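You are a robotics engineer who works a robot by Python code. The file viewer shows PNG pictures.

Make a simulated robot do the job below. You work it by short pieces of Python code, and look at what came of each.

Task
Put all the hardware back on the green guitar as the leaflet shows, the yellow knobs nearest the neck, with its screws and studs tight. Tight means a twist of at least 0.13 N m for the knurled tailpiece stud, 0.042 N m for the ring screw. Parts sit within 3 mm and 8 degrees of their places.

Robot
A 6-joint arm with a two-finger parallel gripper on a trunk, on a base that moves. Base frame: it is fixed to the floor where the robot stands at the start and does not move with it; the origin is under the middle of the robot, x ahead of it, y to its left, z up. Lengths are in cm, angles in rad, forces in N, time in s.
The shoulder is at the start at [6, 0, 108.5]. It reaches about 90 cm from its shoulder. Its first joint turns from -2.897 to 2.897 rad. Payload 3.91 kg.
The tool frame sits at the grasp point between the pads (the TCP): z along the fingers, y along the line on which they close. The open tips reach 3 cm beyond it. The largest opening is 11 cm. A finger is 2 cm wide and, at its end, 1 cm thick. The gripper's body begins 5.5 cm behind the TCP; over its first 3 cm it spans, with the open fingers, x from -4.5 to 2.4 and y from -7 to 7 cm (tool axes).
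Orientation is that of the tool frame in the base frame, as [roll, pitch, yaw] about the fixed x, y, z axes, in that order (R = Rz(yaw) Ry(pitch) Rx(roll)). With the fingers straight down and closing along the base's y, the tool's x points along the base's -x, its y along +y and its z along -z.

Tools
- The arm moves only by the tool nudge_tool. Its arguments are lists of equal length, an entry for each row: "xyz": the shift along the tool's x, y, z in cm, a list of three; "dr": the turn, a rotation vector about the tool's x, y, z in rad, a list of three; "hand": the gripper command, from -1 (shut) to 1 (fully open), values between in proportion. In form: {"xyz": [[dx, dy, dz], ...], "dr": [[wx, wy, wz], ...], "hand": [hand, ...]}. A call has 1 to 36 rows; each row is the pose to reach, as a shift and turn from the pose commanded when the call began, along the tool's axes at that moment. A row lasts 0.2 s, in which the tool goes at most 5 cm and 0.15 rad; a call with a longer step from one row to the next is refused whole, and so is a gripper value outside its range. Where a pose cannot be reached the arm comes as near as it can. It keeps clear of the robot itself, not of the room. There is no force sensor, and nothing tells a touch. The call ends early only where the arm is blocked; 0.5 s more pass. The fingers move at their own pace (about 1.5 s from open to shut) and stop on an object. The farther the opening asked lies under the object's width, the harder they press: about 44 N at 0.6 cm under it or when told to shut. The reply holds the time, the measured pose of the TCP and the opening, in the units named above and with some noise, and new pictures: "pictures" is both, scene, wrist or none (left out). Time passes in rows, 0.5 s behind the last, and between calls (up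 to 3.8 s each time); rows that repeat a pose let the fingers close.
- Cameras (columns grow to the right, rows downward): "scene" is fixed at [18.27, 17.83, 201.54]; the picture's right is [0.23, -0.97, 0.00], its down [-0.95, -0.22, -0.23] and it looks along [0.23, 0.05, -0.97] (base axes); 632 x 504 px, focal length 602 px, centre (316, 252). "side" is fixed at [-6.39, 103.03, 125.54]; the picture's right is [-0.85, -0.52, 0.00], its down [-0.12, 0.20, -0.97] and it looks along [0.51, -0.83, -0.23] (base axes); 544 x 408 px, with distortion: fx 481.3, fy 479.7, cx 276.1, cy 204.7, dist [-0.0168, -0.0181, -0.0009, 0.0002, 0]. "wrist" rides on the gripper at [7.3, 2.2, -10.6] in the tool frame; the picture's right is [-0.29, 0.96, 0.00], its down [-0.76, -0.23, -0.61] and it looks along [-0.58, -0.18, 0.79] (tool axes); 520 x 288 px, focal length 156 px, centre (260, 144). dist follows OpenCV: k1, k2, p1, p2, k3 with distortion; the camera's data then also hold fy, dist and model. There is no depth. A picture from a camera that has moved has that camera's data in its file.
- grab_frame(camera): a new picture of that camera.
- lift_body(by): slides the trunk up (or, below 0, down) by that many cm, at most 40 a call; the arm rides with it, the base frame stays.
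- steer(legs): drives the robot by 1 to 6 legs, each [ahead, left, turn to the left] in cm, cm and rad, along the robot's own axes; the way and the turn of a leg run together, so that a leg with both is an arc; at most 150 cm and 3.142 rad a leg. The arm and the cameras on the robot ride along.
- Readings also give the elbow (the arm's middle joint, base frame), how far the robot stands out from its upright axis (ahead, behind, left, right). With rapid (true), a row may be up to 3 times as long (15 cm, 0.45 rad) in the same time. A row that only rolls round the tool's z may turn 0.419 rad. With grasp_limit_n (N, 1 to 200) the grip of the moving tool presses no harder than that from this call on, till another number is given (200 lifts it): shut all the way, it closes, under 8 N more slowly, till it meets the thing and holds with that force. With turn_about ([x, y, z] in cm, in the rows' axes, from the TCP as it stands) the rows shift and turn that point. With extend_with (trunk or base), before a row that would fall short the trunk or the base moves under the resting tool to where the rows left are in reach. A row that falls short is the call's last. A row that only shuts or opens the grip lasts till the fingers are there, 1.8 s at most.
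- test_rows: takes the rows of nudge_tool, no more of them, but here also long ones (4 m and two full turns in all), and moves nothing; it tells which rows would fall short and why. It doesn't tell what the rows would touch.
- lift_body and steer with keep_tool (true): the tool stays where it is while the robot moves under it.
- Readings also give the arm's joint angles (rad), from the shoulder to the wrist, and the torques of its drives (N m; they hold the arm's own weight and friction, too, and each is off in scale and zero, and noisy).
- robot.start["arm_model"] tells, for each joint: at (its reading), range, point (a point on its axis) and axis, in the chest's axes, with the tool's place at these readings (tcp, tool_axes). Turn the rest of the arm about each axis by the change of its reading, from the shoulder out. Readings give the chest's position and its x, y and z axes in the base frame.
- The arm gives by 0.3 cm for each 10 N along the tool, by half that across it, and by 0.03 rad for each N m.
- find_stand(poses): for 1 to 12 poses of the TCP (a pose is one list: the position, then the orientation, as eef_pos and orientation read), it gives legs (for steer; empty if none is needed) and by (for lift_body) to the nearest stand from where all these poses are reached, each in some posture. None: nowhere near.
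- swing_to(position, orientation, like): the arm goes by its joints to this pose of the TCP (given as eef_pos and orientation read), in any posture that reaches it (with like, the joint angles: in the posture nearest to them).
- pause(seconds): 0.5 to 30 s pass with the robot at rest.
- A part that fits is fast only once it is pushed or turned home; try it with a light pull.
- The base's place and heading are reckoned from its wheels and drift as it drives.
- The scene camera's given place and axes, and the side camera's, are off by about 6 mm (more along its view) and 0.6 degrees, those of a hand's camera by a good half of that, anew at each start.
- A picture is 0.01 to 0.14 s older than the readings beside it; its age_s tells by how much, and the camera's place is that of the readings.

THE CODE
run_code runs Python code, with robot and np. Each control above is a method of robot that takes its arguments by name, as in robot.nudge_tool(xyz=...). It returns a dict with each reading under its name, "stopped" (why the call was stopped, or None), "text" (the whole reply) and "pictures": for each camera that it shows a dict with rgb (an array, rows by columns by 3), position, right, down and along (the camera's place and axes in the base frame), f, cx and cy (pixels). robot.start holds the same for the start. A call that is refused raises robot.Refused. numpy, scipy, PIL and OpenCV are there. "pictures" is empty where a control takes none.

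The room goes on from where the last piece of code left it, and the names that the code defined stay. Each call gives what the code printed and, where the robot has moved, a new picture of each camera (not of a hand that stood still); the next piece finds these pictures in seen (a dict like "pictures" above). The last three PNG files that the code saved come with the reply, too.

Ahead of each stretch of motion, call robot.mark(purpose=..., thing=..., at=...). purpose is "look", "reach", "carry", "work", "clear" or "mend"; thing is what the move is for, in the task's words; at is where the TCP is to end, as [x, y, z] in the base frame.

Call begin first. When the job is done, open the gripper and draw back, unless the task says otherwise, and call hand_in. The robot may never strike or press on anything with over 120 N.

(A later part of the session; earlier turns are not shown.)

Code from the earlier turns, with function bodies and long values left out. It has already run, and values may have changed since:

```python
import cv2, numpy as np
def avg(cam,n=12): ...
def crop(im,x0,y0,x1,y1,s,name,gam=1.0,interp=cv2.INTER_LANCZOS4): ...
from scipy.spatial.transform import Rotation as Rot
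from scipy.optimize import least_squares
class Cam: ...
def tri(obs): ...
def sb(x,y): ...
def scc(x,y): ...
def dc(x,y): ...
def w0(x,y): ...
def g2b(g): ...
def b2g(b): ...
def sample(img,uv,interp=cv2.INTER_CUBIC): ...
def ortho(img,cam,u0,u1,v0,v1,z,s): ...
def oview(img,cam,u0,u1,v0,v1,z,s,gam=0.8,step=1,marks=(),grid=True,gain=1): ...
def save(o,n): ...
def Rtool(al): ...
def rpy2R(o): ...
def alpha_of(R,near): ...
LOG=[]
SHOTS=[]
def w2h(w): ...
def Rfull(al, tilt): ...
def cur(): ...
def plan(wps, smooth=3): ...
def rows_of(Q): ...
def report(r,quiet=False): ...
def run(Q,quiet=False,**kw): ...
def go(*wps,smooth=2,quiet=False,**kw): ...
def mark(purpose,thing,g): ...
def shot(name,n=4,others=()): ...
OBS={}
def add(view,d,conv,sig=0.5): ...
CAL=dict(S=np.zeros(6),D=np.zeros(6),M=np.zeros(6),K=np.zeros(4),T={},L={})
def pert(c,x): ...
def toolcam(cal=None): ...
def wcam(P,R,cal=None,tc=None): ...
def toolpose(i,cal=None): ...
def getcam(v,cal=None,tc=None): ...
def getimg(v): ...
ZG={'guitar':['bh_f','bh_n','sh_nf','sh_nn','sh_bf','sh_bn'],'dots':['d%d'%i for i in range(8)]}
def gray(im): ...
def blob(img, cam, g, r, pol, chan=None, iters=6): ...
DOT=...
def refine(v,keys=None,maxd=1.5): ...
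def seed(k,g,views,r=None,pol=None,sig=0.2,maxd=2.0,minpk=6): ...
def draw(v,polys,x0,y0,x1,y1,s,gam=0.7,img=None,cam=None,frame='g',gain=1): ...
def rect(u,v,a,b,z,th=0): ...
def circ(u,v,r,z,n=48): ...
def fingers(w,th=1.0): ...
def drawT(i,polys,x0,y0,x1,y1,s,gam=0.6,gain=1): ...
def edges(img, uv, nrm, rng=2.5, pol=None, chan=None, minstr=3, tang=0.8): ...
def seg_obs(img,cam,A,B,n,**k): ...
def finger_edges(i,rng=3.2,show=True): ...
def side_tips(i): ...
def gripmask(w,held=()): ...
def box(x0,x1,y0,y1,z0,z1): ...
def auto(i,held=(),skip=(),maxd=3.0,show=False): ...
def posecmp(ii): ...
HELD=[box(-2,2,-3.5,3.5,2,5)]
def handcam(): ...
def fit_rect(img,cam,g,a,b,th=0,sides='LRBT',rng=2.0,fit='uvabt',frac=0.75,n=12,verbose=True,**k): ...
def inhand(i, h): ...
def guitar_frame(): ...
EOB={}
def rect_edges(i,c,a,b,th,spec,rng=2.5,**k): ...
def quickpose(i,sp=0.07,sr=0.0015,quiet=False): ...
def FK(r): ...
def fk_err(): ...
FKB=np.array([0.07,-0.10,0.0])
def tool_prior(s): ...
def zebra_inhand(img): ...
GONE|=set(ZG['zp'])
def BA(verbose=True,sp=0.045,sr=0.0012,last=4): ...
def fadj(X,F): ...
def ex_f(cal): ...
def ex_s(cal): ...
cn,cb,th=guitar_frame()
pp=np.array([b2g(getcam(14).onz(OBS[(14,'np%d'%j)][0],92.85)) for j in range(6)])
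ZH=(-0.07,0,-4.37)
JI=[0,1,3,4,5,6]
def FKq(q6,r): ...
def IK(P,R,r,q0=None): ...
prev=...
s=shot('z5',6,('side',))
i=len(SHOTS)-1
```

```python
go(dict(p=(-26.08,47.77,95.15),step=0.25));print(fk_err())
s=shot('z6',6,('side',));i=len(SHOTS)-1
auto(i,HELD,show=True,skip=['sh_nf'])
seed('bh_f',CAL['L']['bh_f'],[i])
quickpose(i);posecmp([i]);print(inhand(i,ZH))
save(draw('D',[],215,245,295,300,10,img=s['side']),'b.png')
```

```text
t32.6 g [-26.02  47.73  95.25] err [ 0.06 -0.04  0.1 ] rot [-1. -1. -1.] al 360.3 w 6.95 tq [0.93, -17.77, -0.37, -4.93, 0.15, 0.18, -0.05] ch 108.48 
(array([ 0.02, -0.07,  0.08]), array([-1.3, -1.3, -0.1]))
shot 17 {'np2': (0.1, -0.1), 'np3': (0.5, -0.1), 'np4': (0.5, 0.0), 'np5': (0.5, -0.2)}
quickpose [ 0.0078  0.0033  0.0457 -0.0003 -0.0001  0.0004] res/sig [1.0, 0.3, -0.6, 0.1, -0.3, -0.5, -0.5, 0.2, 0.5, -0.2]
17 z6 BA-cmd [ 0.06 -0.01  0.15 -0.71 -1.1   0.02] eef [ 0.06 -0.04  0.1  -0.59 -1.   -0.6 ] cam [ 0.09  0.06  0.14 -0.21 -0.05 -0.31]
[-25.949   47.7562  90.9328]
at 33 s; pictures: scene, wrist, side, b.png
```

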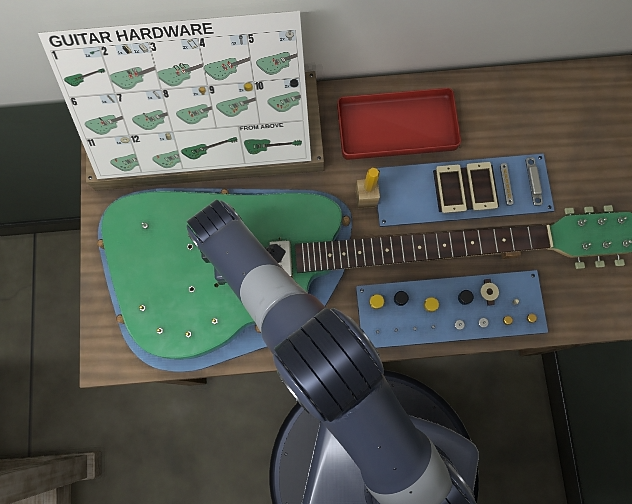

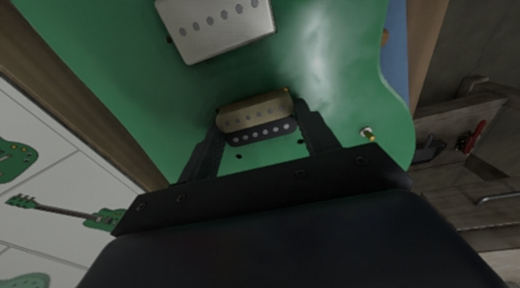

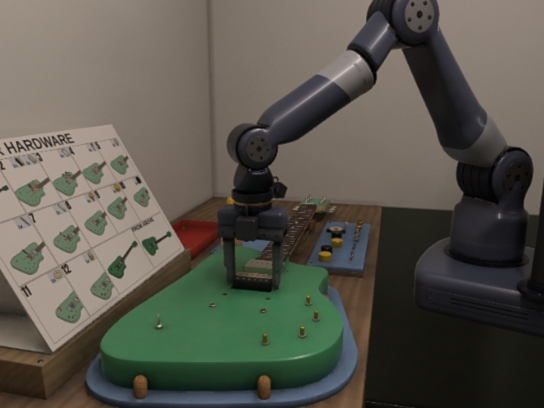

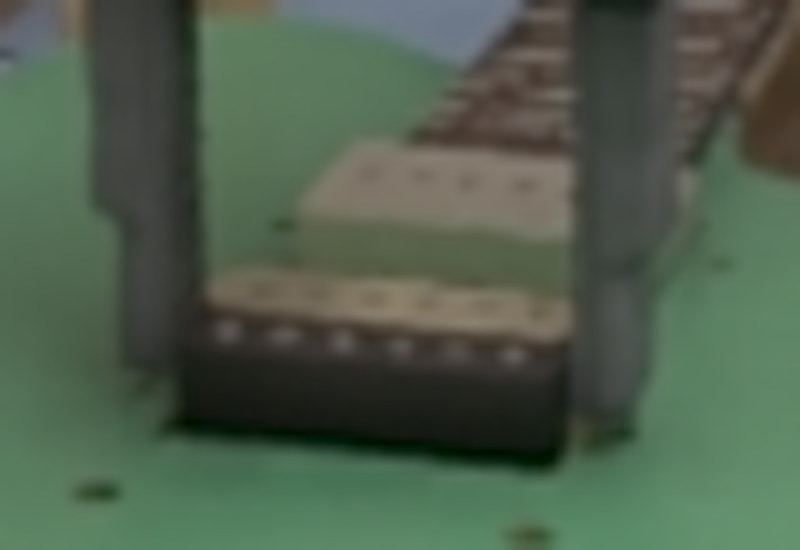

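```python
go(dict(z=94.4,step=0.3));print(fk_err())
s=shot('z7',6,('side',));i=len(SHOTS)-1
auto(i,HELD,show=True,skip=['sh_nf'])
seed('bh_f',CAL['L']['bh_f'],[i]);seed('bh_n',CAL['L']['bh_n'],[i])
quickpose(i);posecmp([i]);print(inhand(i,ZH))
L=CAL['L'];r1=(L['r1n']+L['r1f'])/2;r2=(L['r2n']+L['r2f'])/2;print(r1,r2,L['r1f']-L['r1n'],L['r2f']-L['r2n'])
for v in (3,11,'S'):
    fit_rect(getimg(v),getcam(v),r1,4.8,9.6,frac=0.6); fit_rect(getimg(v),getcam(v),r1,3.7,6.9,frac=0.6)
a=oview(getimg(11),getcam(11),12,26,54,66,r1[2],55);b=oview(getimg(1),getcam(1),20,34,54,66,r1[2],55)
c=oview(getimg(13),getcam(13),12,26,54,66,r1[2],55);d=oview(getimg('S'),getcam('S'),12,26,54,66,r1[2],55)
save(np.vstack([np.hstack([a,b]),np.hstack([c,d])]),'a.png')
pol=[rect(r1[0],r1[1],4.8,9.6,r1[2]-d) for d in (0,0.5)]
save(draw('D',pol,222,208,286,248,20,img=SHOTS[14]['side']),'b.png')
```

```text
t33.5 g [-26.07  47.66  94.91] err [ 0.01 -0.11  0.51] rot [ 2.  0. -1.] al 360.3 w 6.95 tq [0.66, -14.03, -0.47, -3.55, 0.02, 0.07, 0.03] ch 108.50 
(array([-0.05, -0.08,  0.44]), array([ 3.3, -0.3,  2. ]))
shot 18 {'np2': (1.0, 0.4), 'np3': (1.3, 0.3), 'np4': (1.4, 0.5), 'np5': (1.7, 0.3)}
quickpose [ 0.0866 -0.0095  0.0147 -0.0003 -0.0001 -0.0019] res/sig [1.3, -0.1, 0.4, 0.2, -0.2, -0.6, -1.3, 0.2, 1.4, -0.8, -3.8, 1.5]
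18 z7 BA-cmd [ 0.03 -0.01  0.45  2.69 -0.35 -1.91] eef [ 0.01 -0.11  0.51  1.59  0.01 -0.6 ] cam [ 0.02 -0.08  0.36  3.04  0.1  -1.41]
[-25.9804  47.7737  90.4818]
[16.668  60.4641 88.0308] [22.8595 60.477  88.0315] [-0.0083  8.4975  0.0002] [-0.0134  8.51   -0.0009]
rect u 16.662 v 60.474 a 5.008 b 9.855 th 0.38 deg z 88.03 rms 0.04 {'L': 12, 'R': 12, 'B': 12, 'T': 12}
rect u 16.612 v 60.467 a 3.686 b 6.941 th 0.22 deg z 88.03 rms 0.08 {'L': 12, 'R': 12, 'B': 12, 'T': 12}
rect u 16.686 v 60.472 a 4.924 b 9.833 th 0.26 deg z 88.03 rms 0.15 {'L': 12, 'R': 12, 'B': 12, 'T': 12}
rect u 16.671 v 60.470 a 3.824 b 6.968 th 0.30 deg z 88.03 rms 0.09 {'L': 12, 'R': 12, 'B': 12, 'T': 12}
rect u 16.649 v 60.460 a 4.863 b 9.794 th 0.53 deg z 88.03 rms 0.12 {'L': 12, 'R': 12, 'B': 12, 'T': 12}
rect u 16.642 v 60.457 a 3.843 b 7.067 th 0.12 deg z 88.03 rms 0.12 {'L': 12, 'R': 12, 'B': 12, 'T': 12}
at 34 s; pictures: scene, wrist, side, a.png, b.png
```

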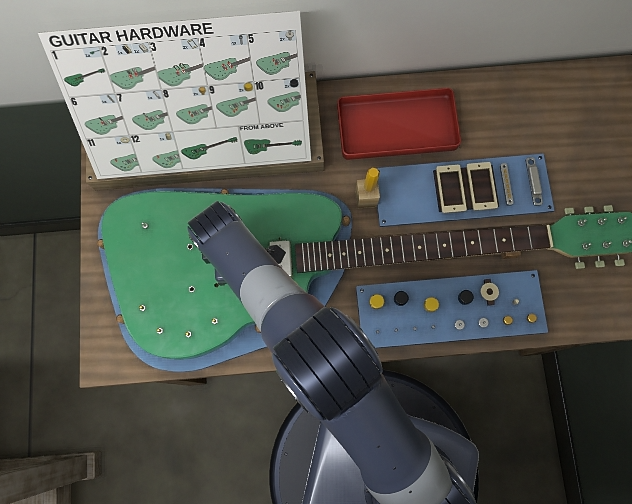

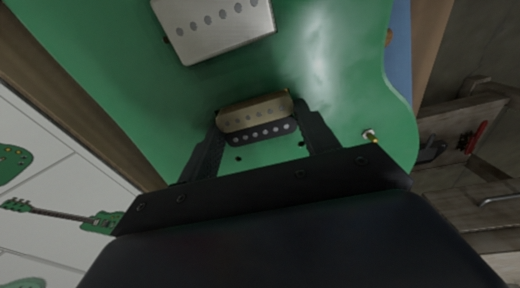

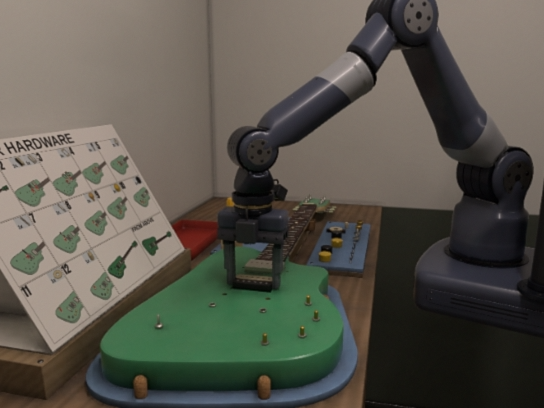

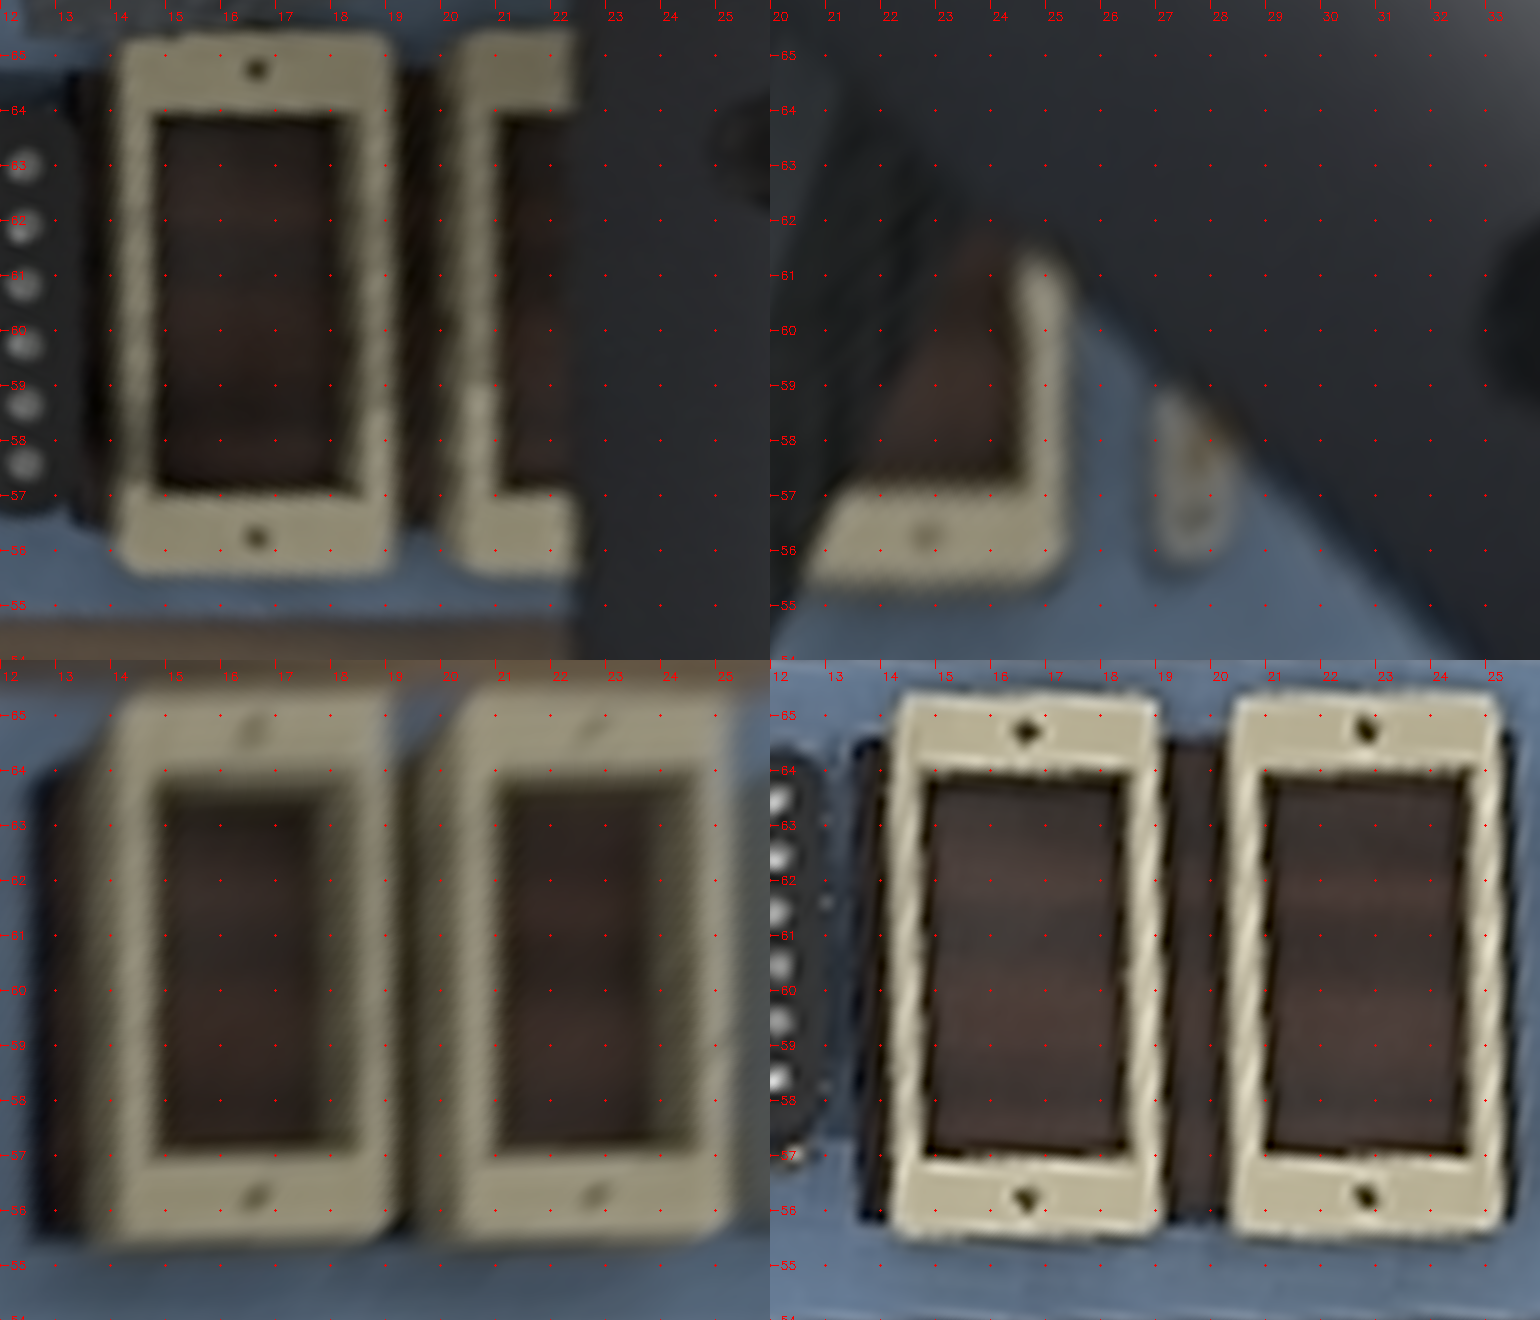

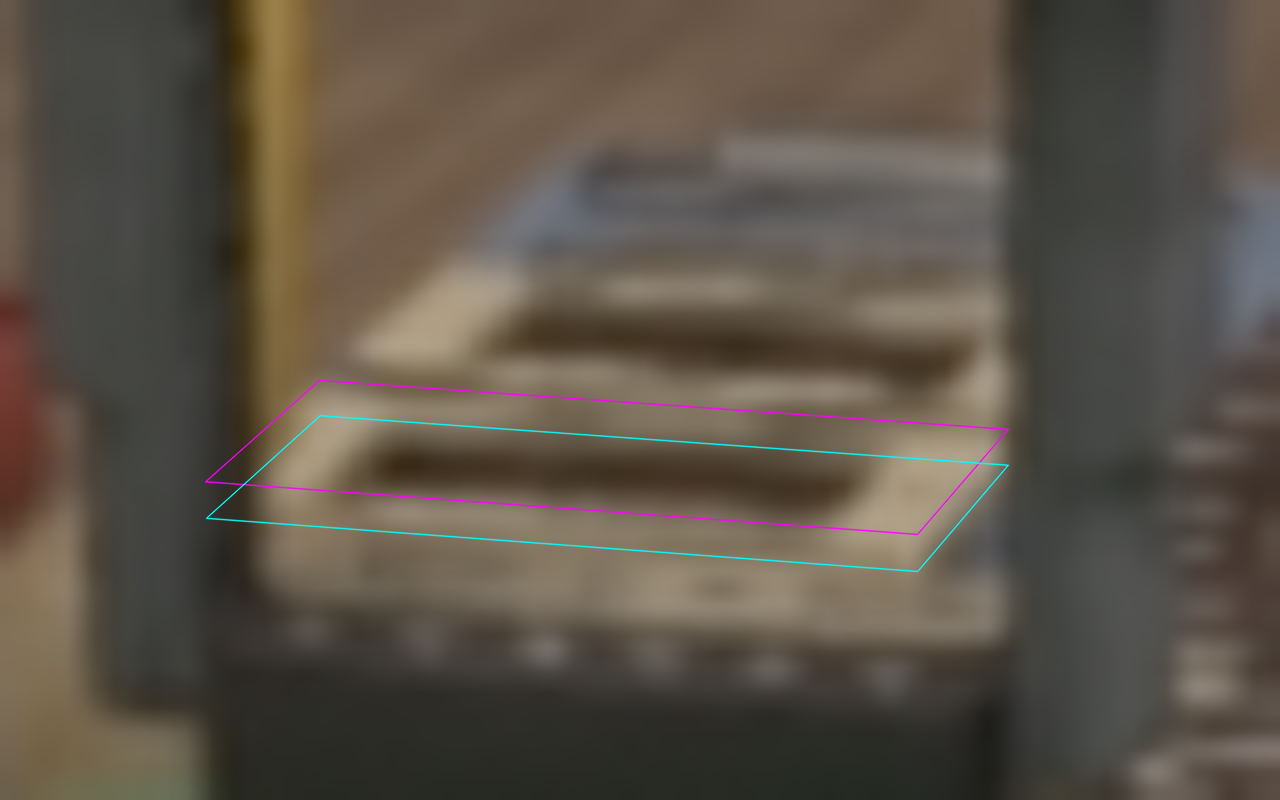

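```python
mark('clear','black-and-cream pickup',(-26,47.8,99))
go(dict(z=94.8,w=7.7),dict(w=8.4,z=94.9),smooth=1,quiet=True)
mark('reach','pickup ring',(16.67,60.47,90.6))
go(dict(z=99,w=9,step=3),dict(p=(10,49.5,100),w=10.9),dict(p=(16.55,59.5,96.5)),dict(p=(16.55,60.5,92.3),al=360.2,step=2.2));print(fk_err())
s=shot('r1',6,('scene',));i=len(SHOTS)-1
auto(i,show=True);quickpose(i);posecmp([i])
crop(s['img'],100,0,420,200,4,'a.png',0.7)
save(oview(s['scene'],getcam('S'),-30,-14,42,54,92.85,60),'b.png')
```

```text
t38.8 g [16.82 60.35 92.34] err [ 0.27 -0.15  0.04] rot [-3.  3.  2.] al 360.2 w 10.79 tq [0.83, -21.28, -0.37, -5.68, 0.01, 0.04, 0.03] ch 108.51 
(array([ 0.06, -0.19,  0.16]), array([-2.9,  3.3,  4.2]))
shot 19 {'d5': (0.6, -0.4), 'd6': (1.2, -0.9), 'r1n': (0.3, -1.0), 'r1f': (0.2, -0.6), 'r2n': (-0.2, -1.2), 'r2f': (0.0, -0.9)}
quickpose [ 0.0074  0.0641  0.0008  0.0008 -0.001  -0.    ] res/sig [0.3, -0.7, -0.4, -0.5, -0.4, 1.4, -0.9, -0.0, 1.9, 0.5, -0.4, 0.0]
19 r1 BA-cmd [ 0.1  -0.15  0.11 -1.62  3.63  3.01] eef [ 0.27 -0.15  0.04 -2.61  2.99  2.15] cam [ 0.15 -0.18  0.13 -3.03  3.26  2.82]
at 39 s; pictures: scene, wrist, side, a.png, b.png
```

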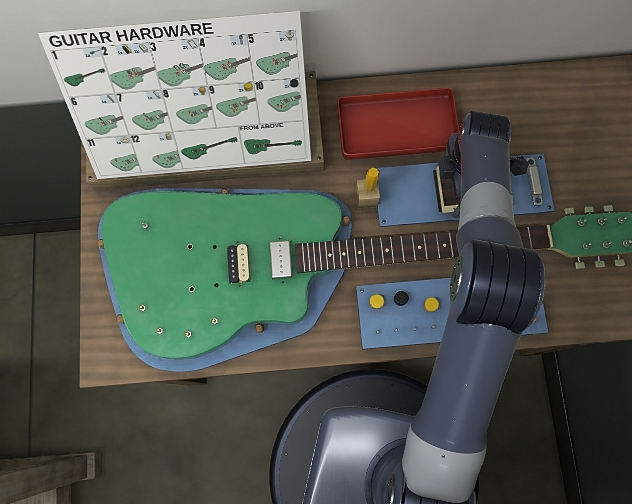

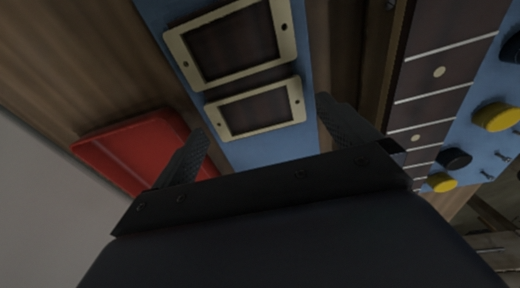

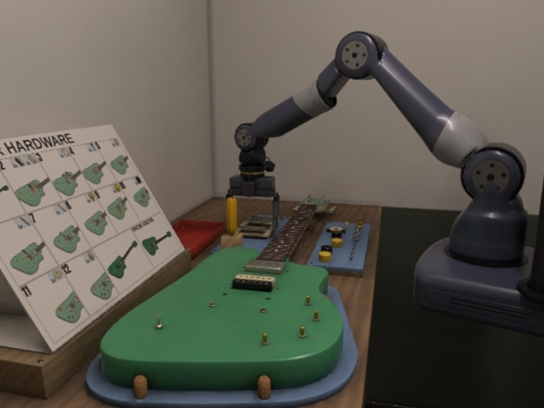

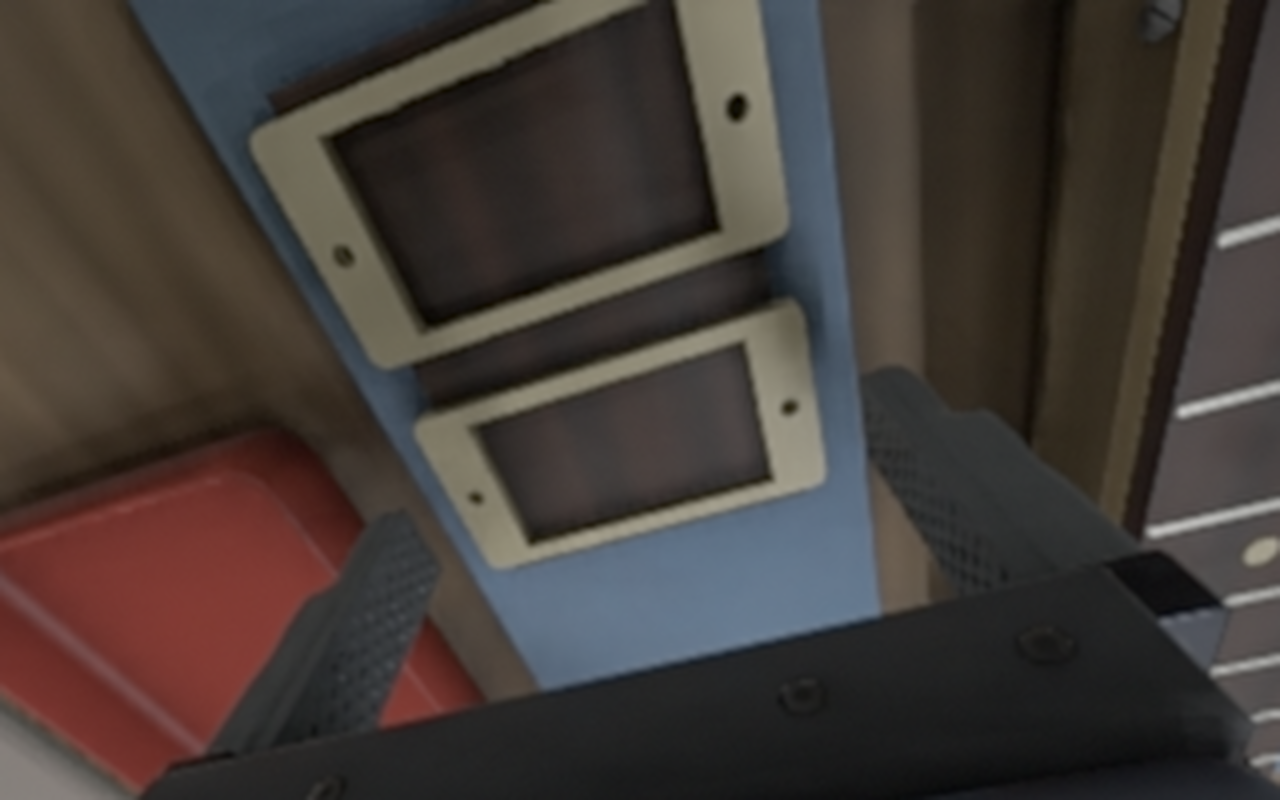

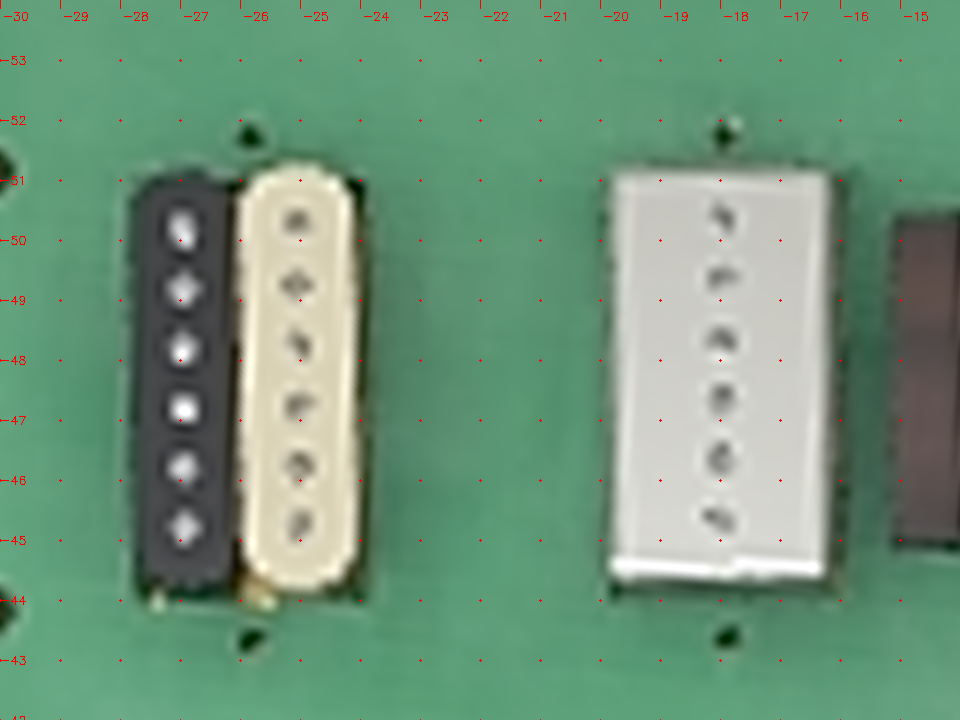

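```python
def seedS(k,g,img,r,pol,sig=0.25):
    DOT[k]=(r,pol);c=getcam('S');gg,pk=blob(img,c,g,r,pol);OBS[('S',k)]=(c.proj(g2b(gg)),sig);CAL['L'].setdefault(k,gg);return gg
sc=s['scene']
for j in range(6):
    seedS('np%d'%j,(-17.98,45.35+j,92.85),sc,0.2,-1,0.35)
    seedS('qb%d'%j,(-26.93,45.22+j,92.85),sc,0.25,1);seedS('qc%d'%j,(-25.03,45.27+j,92.85),sc,0.22,-1)
ZG['np']=['%s%d'%(a,j) for a in('np','qb','qc') for j in range(6)]
for j in (16,17,18):
    for k in [k for k in OBS if k[0]==j]: del OBS[k]
BA(last=2);posecmp([19])
L=CAL['L'];r1=(L['r1n']+L['r1f'])/2;r2=(L['r2n']+L['r2f'])/2;print(r1,r2,L['r1f']-L['r1n'],L['r2f']-L['r2n'],L['np0'],L['np5'])
p=fit_rect(getimg(19),getcam(19),r1,4.8,9.8,frac=0.6)
def off(i): return b2g(toolpose(i)[0]-SHOTS[i]['log']['P'])
def yawerr(i): return np.degrees(b2g(Rot.from_matrix(toolpose(i)[1]@SHOTS[i]['log']['R'].T).as_rotvec())[2])
tgt=np.array([r1[0],r1[1],r1[2]-0.45+3])-off(19);print(tgt)
go(dict(p=tgt,al=360.15-yawerr(19),step=1.0))
go(dict(w=9.1),smooth=1);print(fk_err())
s=shot('r1g',4);i=len(SHOTS)-1
hc=handcam()
def two_holes(img,z,d=8.5,r=0.17,u=0):
    for it in range(3):
        a=blob(img,hc,(u,-d/2,z),r,-1)[0];b=blob(img,hc,(u,d/2,z),r,-1)[0];u=(a[0]+b[0])/2
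        z=hc.C[2]-(hc.C[2]-z)*d/np.linalg.norm(b-a)
    print('holes centre',(a+b)/2,'yaw %.2f'%np.degrees(np.arctan2(a[0]-b[0],b[1]-a[1])));return (a+b)/2,np.degrees(np.arctan2(a[0]-b[0],b[1]-a[1]))
two_holes(s['img'],-2.55)
crop(s['img'],180,20,340,160,6,'a.png',0.7)
```

```text
cost 53.7 932
M [-0.3492  0.1982  0.2988 -0.004  -0.002   0.0115] +- [0.0329 0.0279 0.0952 0.0011 0.0017 0.001 ]
K [-0.046   0.0516 -0.1475 -0.0001] +- [0.2319 0.207  0.2758 0.0006]
F [-0.0283  0.0897 -0.0139] +- [0.026  0.02   0.0772]
15 6 rms 0.05 [] [-0.0178 -0.0026 -0.0186 -0.      0.0001  0.    ]
19 6 rms 0.07 [] [ 0.0117  0.0241 -0.0033  0.0001 -0.0001 -0.0003]
19 r1 BA-cmd [ 0.14 -0.16  0.11 -2.71  3.27  2.78] eef [ 0.27 -0.15  0.04 -2.61  2.99  2.15] cam [ 0.15 -0.18  0.13 -3.03  3.26  2.82]
[16.6969 60.4488 87.9847] [22.8963 60.4777 87.9849] [-0.0222  8.5063  0.0017] [-0.0215  8.5003  0.    ] [-17.9932  45.3491  92.863 ] [-17.9692  50.3476  92.863 ]
rect u 16.716 v 60.455 a 4.811 b 9.802 th 0.19 deg z 87.98 rms 0.07 {'L': 12, 'R': 12, 'B': 12, 'T': 12}
[16.5537 60.606  90.4295]
t39.9 g [16.6  60.5  90.56] err [ 0.04 -0.1   0.13] rot [-5.  3. -2.] al 360.0 w 10.79 tq [0.77, -20.93, -0.32, -5.34, 0.06, -0.07, 0.05] ch 108.52 
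t40.4 g [16.58 60.53 90.55] err [ 0.02 -0.08  0.12] rot [-6.  3. -2.] al 360.0 w 9.75 tq [0.92, -21.27, -0.34, -5.68, 0.08, 0.02, 0.01] ch 108.51 
(array([ 0.02, -0.1 ,  0.19]), array([-5. ,  2.9, -0.7]))
holes centre [-0.1783  0.0573 -2.3794] yaw 0.60
at 40 s; pictures: scene, wrist, side, a.png
```

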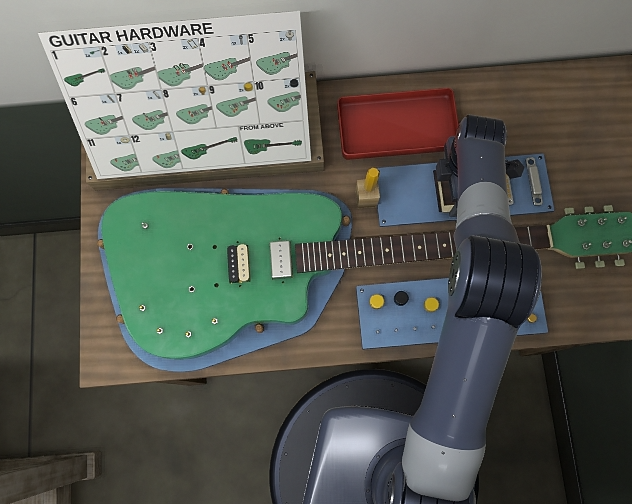

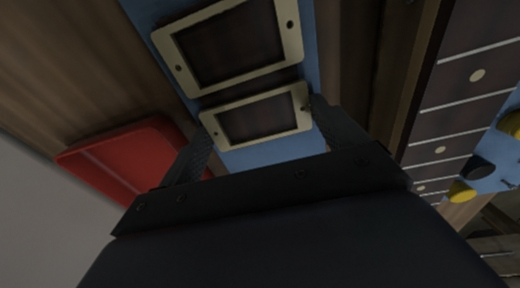

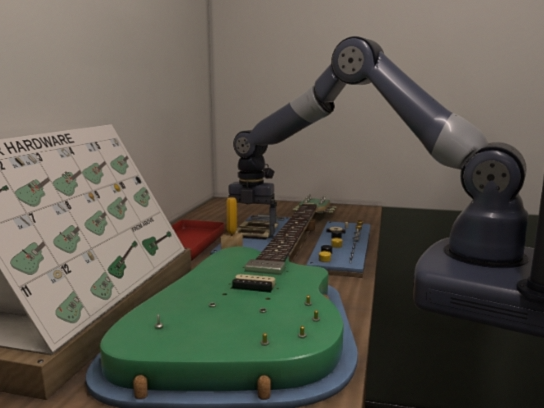

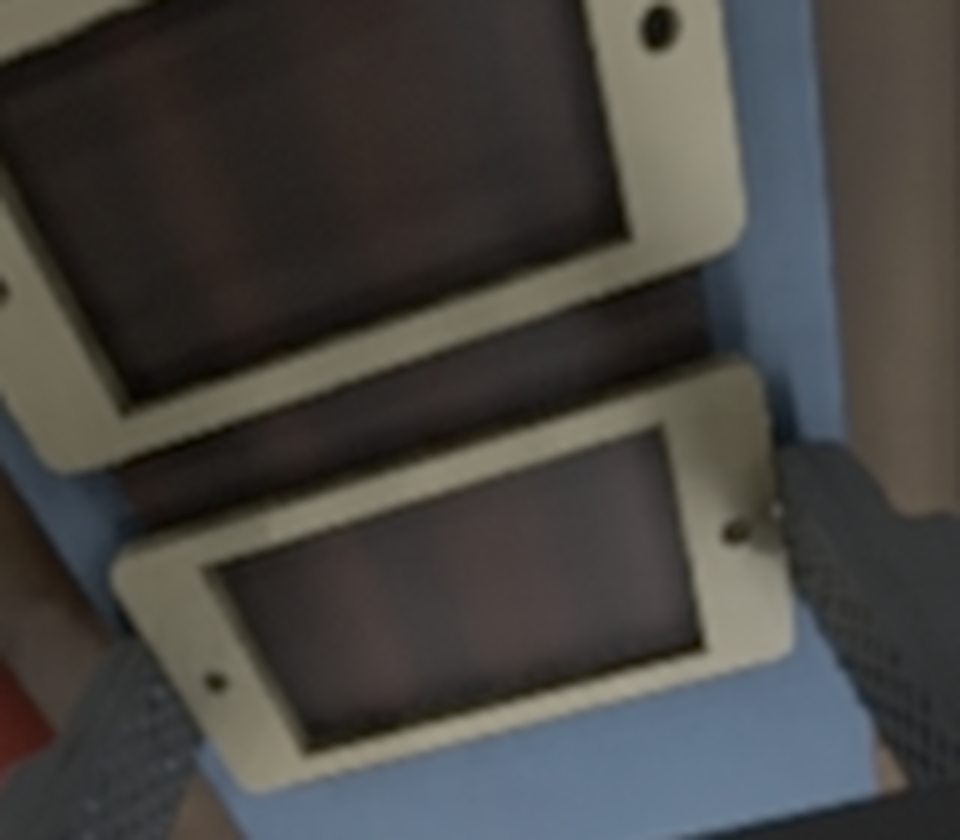

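```python
GONE|={'r1n','r1f'}
cn,cb,th=guitar_frame()
mark('carry','pickup ring',(cb[0],cb[1],94.75))
go(dict(z=93.5,step=2),dict(p=(16,57,97.5)),dict(p=(10,49,99.5)),dict(p=(-23,47.8,99.5)),dict(p=(cb[0]-0.1,cb[1]+0.05,98.5),al=360.1),dict(z=96.4,step=1.2));print(fk_err())
s=shot('r1h',6,('side',));i=len(SHOTS)-1
RINGH=[box(-2.5,-1.9,-5,5,2.5,3.2),box(1.9,2.5,-5,5,2.5,3.2),box(-2.5,2.5,3.5,5,2.5,3.2),box(-2.5,2.5,-5,-3.5,2.5,3.2)]
auto(i,RINGH,show=True,skip=['sh_nf','sh_bf','sh_bn']);quickpose(i);posecmp([i])
two_holes(s['img'],-2.55)
p=fit_rect(s['img'],hc,(0,0,-2.55),4.81,9.80,frac=0.6,sides='LR',fit='uat')
crop(s['img'],170,0,350,170,7,'a.png',0.7)
```

```text
t45.1 g [-26.04  47.77  96.48] err [ 0.02 -0.09  0.08] rot [-3.  3. -4.] al 360.1 w 9.74 tq [0.98, -18.09, -0.41, -5.54, 0.05, 0.1, 0.02] ch 108.40 
(array([-0.03,  0.03,  0.09]), array([-0.5,  1.3, -2.7]))
shot 21 {'np2': (-0.2, -0.1), 'np3': (0.1, -0.1), 'np4': (0.3, -0.0), 'np5': (0.1, -0.2), 'qb0': (-0.5, -0.3), 'qb1': (-0.3, -0.6), 'qb2': (-0.4, -0.6), 'qb3': (-0.5, -0.6), 'qb4': (-0.3, -0.4), 'qb5': (-0.6, -0.4)}
quickpose [-0.0339  0.0025  0.0954 -0.0004 -0.0001  0.0014] res/sig [0.4, 0.3, -0.7, 0.1, -1.0, -0.4, -0.1, 0.1, -0.0, -0.6, -0.3, 0.9, 0.1, 0.4, 0.8, 0.3, 0.1, -0.4, 1.7, -0.5]
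21 r1h BA-cmd [-0.04 -0.04  0.19 -1.6   1.79 -1.82] eef [ 0.02 -0.09  0.08 -2.59  3.   -4.1 ] cam [-0.08  0.04  0.11 -1.46  2.3  -2.79]
holes centre [-0.2365  0.1396 -2.2422] yaw 0.15
rect u -0.085 v 0.000 a 4.812 b 9.800 th 0.34 deg z -2.55 rms 0.11 {'L': 10, 'R': 12}
at 45 s; pictures: scene, wrist, side, a.png
```

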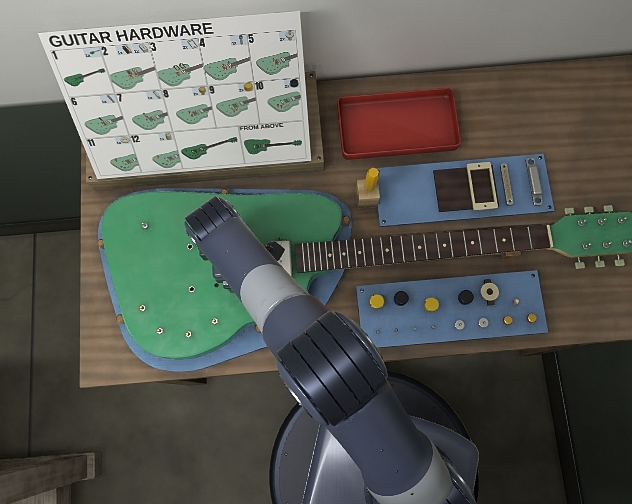

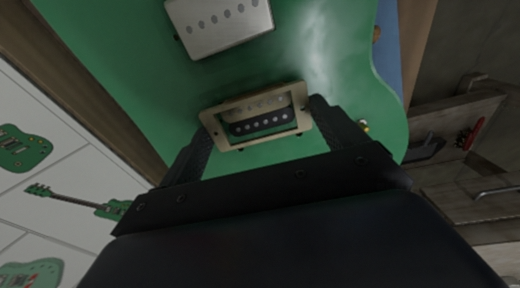

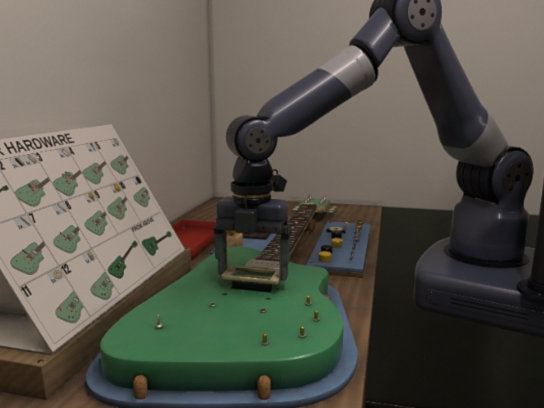

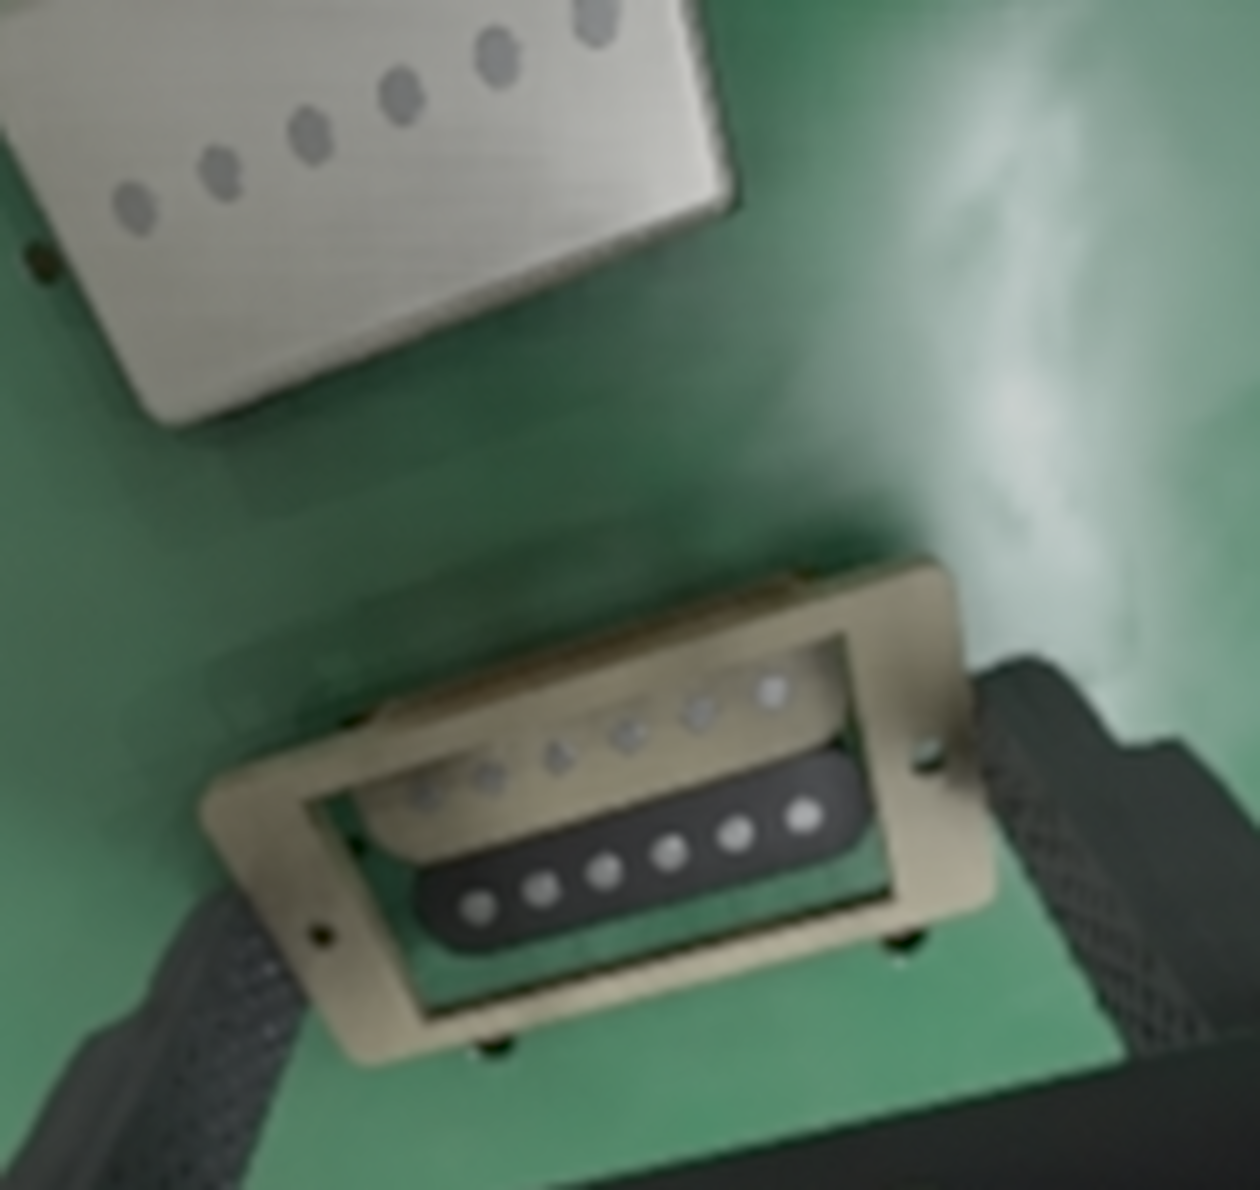

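```python
L=CAL['L'];zq=np.mean([L['q%s%d'%(a,j)] for a in 'bc' for j in range(6)],0);print(zq,cb,inhand(i,(-0.085,0,-3.1)))
d=(zq+cb)/2-inhand(i,(-0.085,0,-3.1))
go(dict(d=(d[0],d[1],-0.3),n=1),dict(z=95.4,step=0.3));print(fk_err())
s=shot('r1i',4);i=len(SHOTS)-1
auto(i,RINGH,show=True,skip=['sh_nf','sh_bf','sh_bn']+['qc%d'%j for j in range(6)]);quickpose(i,quiet=True);posecmp([i]);print(inhand(i,(-0.085,0,-3.1)))
crop(s['img'],170,40,350,170,5,'a.png',0.7)
```

```text
[-25.974  47.713  92.863] [-25.9624  47.8024  91.6163] [-26.0271  47.8096  93.4907]
t46.2 g [-25.87  47.69  95.89] err [ 0.13 -0.11  0.49] rot [-2.  6. -2.] al 360.1 w 9.74 tq [0.98, -13.33, -0.4, -3.17, 0.12, -0.05, -0.01] ch 108.42 
(array([0.07, 0.02, 0.51]), array([-1.8,  7.6, -3.5]))
shot 22 {'np1': (-0.0, 0.7), 'np2': (-0.0, 0.6), 'np3': (0.0, 0.4), 'np4': (0.3, 0.5), 'np5': (0.5, 0.5), 'qb0': (-0.3, 0.1)}
22 r1i BA-cmd [ 0.05 -0.07  0.53 -2.36  6.85 -2.74] eef [ 0.13 -0.11  0.49 -1.6   6.   -2.1 ] cam [-0.12 -0.07  0.45 -4.17  7.97 -3.63]
[-25.8898  47.721   92.8306]
at 46 s; pictures: scene, wrist, side, a.png
```

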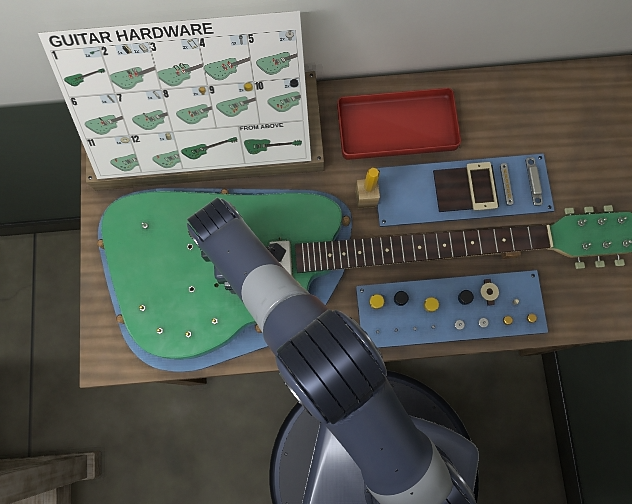

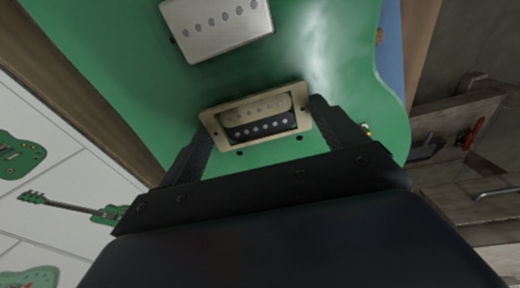

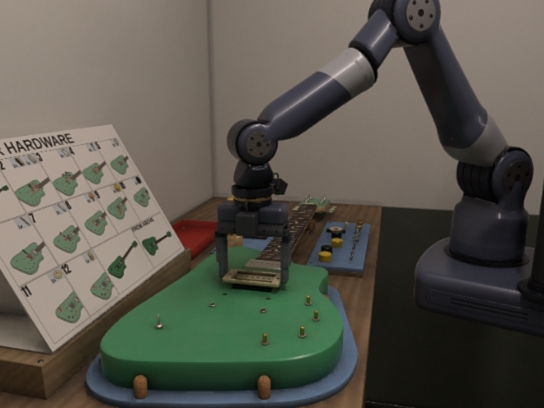

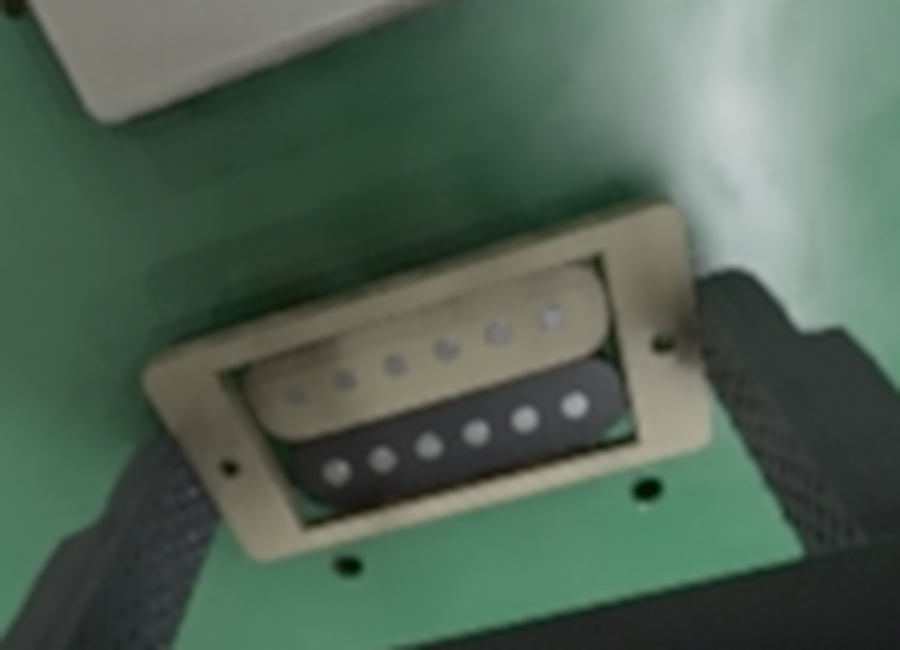

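```python
img=s['img'];zt=92.863-b2g(toolpose(i)[0])[2];print(zt)
b=np.array([blob(img,hc,(0.95,-2.5+j,zt),0.25,1)[0] for j in range(6)]);print(b.mean(0),b[5]-b[0])
fit_rect(img,hc,(0,0,-2.55),4.81,9.80,frac=0.6,sides='LR',fit='uat')
fit_rect(img,hc,(0,0,-2.55),4.81,9.80,frac=0.9,sides='BT',fit='vb')
save(np.hstack([oview(img,hc,-3.5,3.5,-5.5,5.5,z,100,step=.5,gain=1.5) for z in(-2.55,zt)]),'a.png')
```

```text
-3.0681065710703592
[ 0.9501  0.031  -3.0681] [-0.0394  4.9772  0.    ]
rect u -0.084 v 0.000 a 4.809 b 9.800 th 0.28 deg z -2.55 rms 0.07 {'L': 10, 'R': 12}
rect u 0.000 v -0.020 a 4.810 b 9.790 th 0.00 deg z -2.55 rms 0.28 {'B': 12, 'T': 7}
at 46 s; pictures: a.png
```

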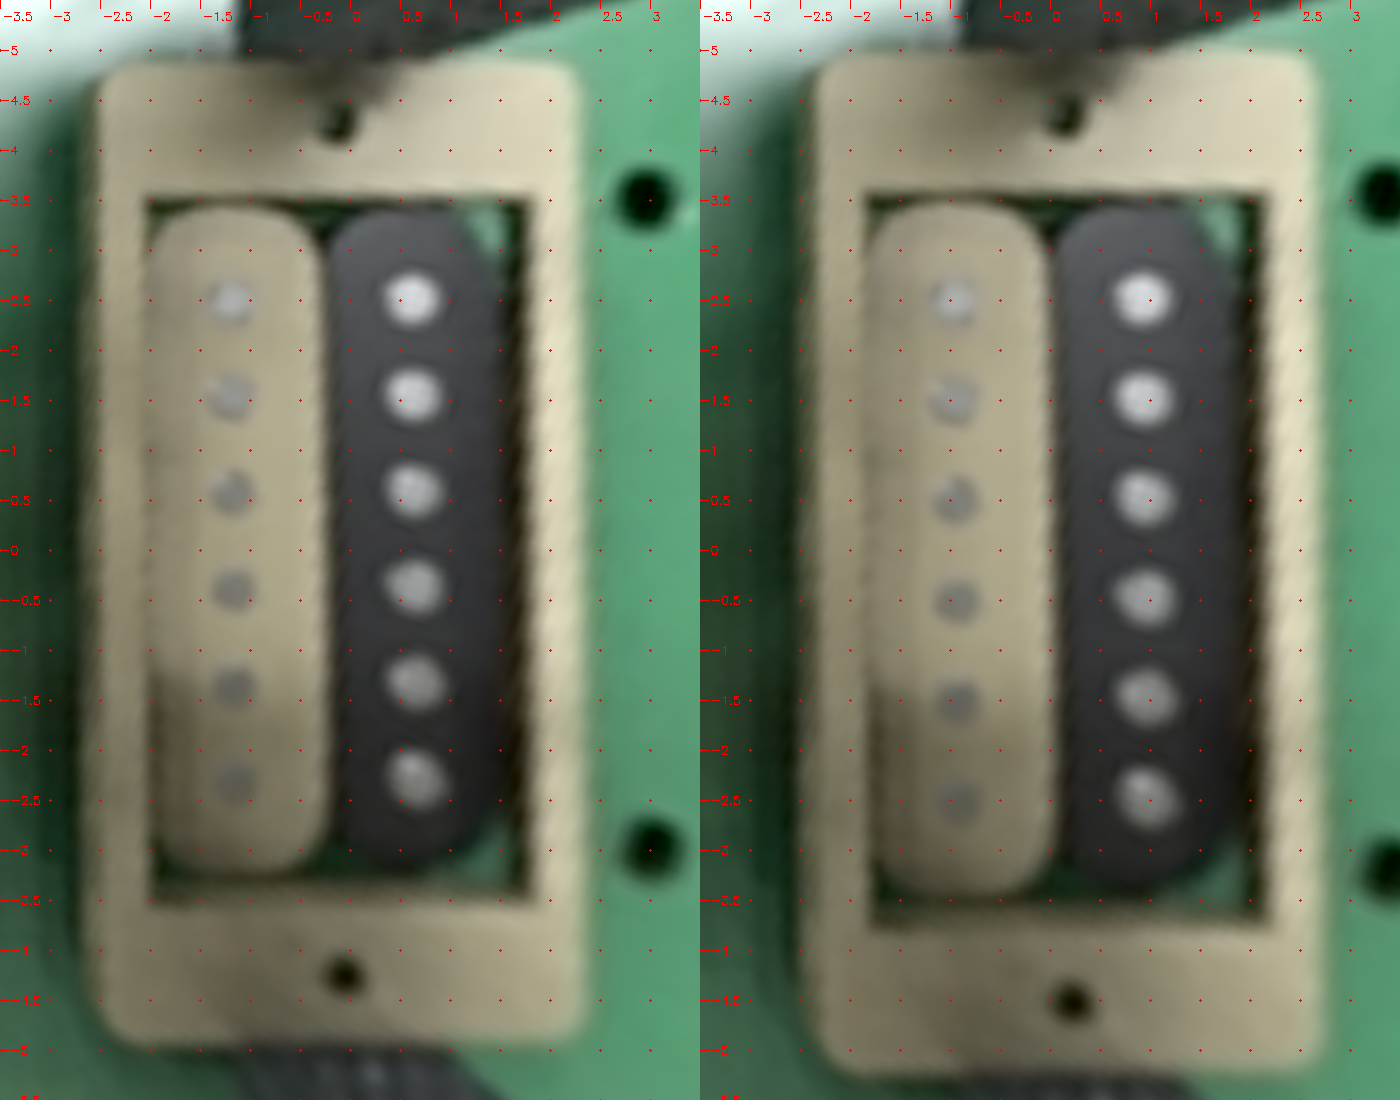

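```python
mark('mend','pickup ring',(cb[0],cb[1],94.75))
go(dict(d=(-0.05,-0.01,0.5)),dict(d=(-0.06,-0.01,0),al=360.15),dict(z=95.4,step=0.2),smooth=1);print(fk_err())
s=shot('r1j',4);i=len(SHOTS)-1
auto(i,RINGH,show=True,skip=['sh_nf','sh_bf','sh_bn']+['qc%d'%j for j in range(6)]);quickpose(i,quiet=True);posecmp([i]);print(inhand(i,(-0.085,0,-3.1)))
img=s['img'];zt=92.863-b2g(toolpose(i)[0])[2];print(zt)
b=np.array([blob(img,hc,(0.95,-2.5+j,zt),0.25,1)[0] for j in range(6)]);print(b.mean(0),b[5]-b[0])
crop(s['img'],170,40,350,170,5,'a.png',0.7)
```

```text
t47.7 g [-26.03  47.65  95.46] err [ 0.08 -0.13  0.06] rot [-3.  1. -3.] al 360.1 w 9.74 tq [0.89, -18.47, -0.36, -5.14, 0.07, -0.06, 0.02] ch 108.40 
(array([0.05, 0.05, 0.07]), array([ 0.4,  1.9, -3.6]))
shot 23 {'np2': (-0.1, -0.9), 'np3': (-0.1, -1.1), 'np4': (0.1, -1.0), 'np5': (-0.0, -0.8)}
23 r1j BA-cmd [ 0.   -0.02  0.09 -0.97  1.92 -4.29] eef [ 0.08 -0.13  0.06 -2.59  1.   -2.98] cam [ 0.01 -0.02  0.07 -0.88  2.98 -6.13]
[-26.0321  47.7586  92.387 ]
-2.624136677819635
[ 0.8164  0.0596 -2.6241] [-0.0377  5.0048  0.    ]
at 48 s; pictures: scene, wrist, side, a.png
```

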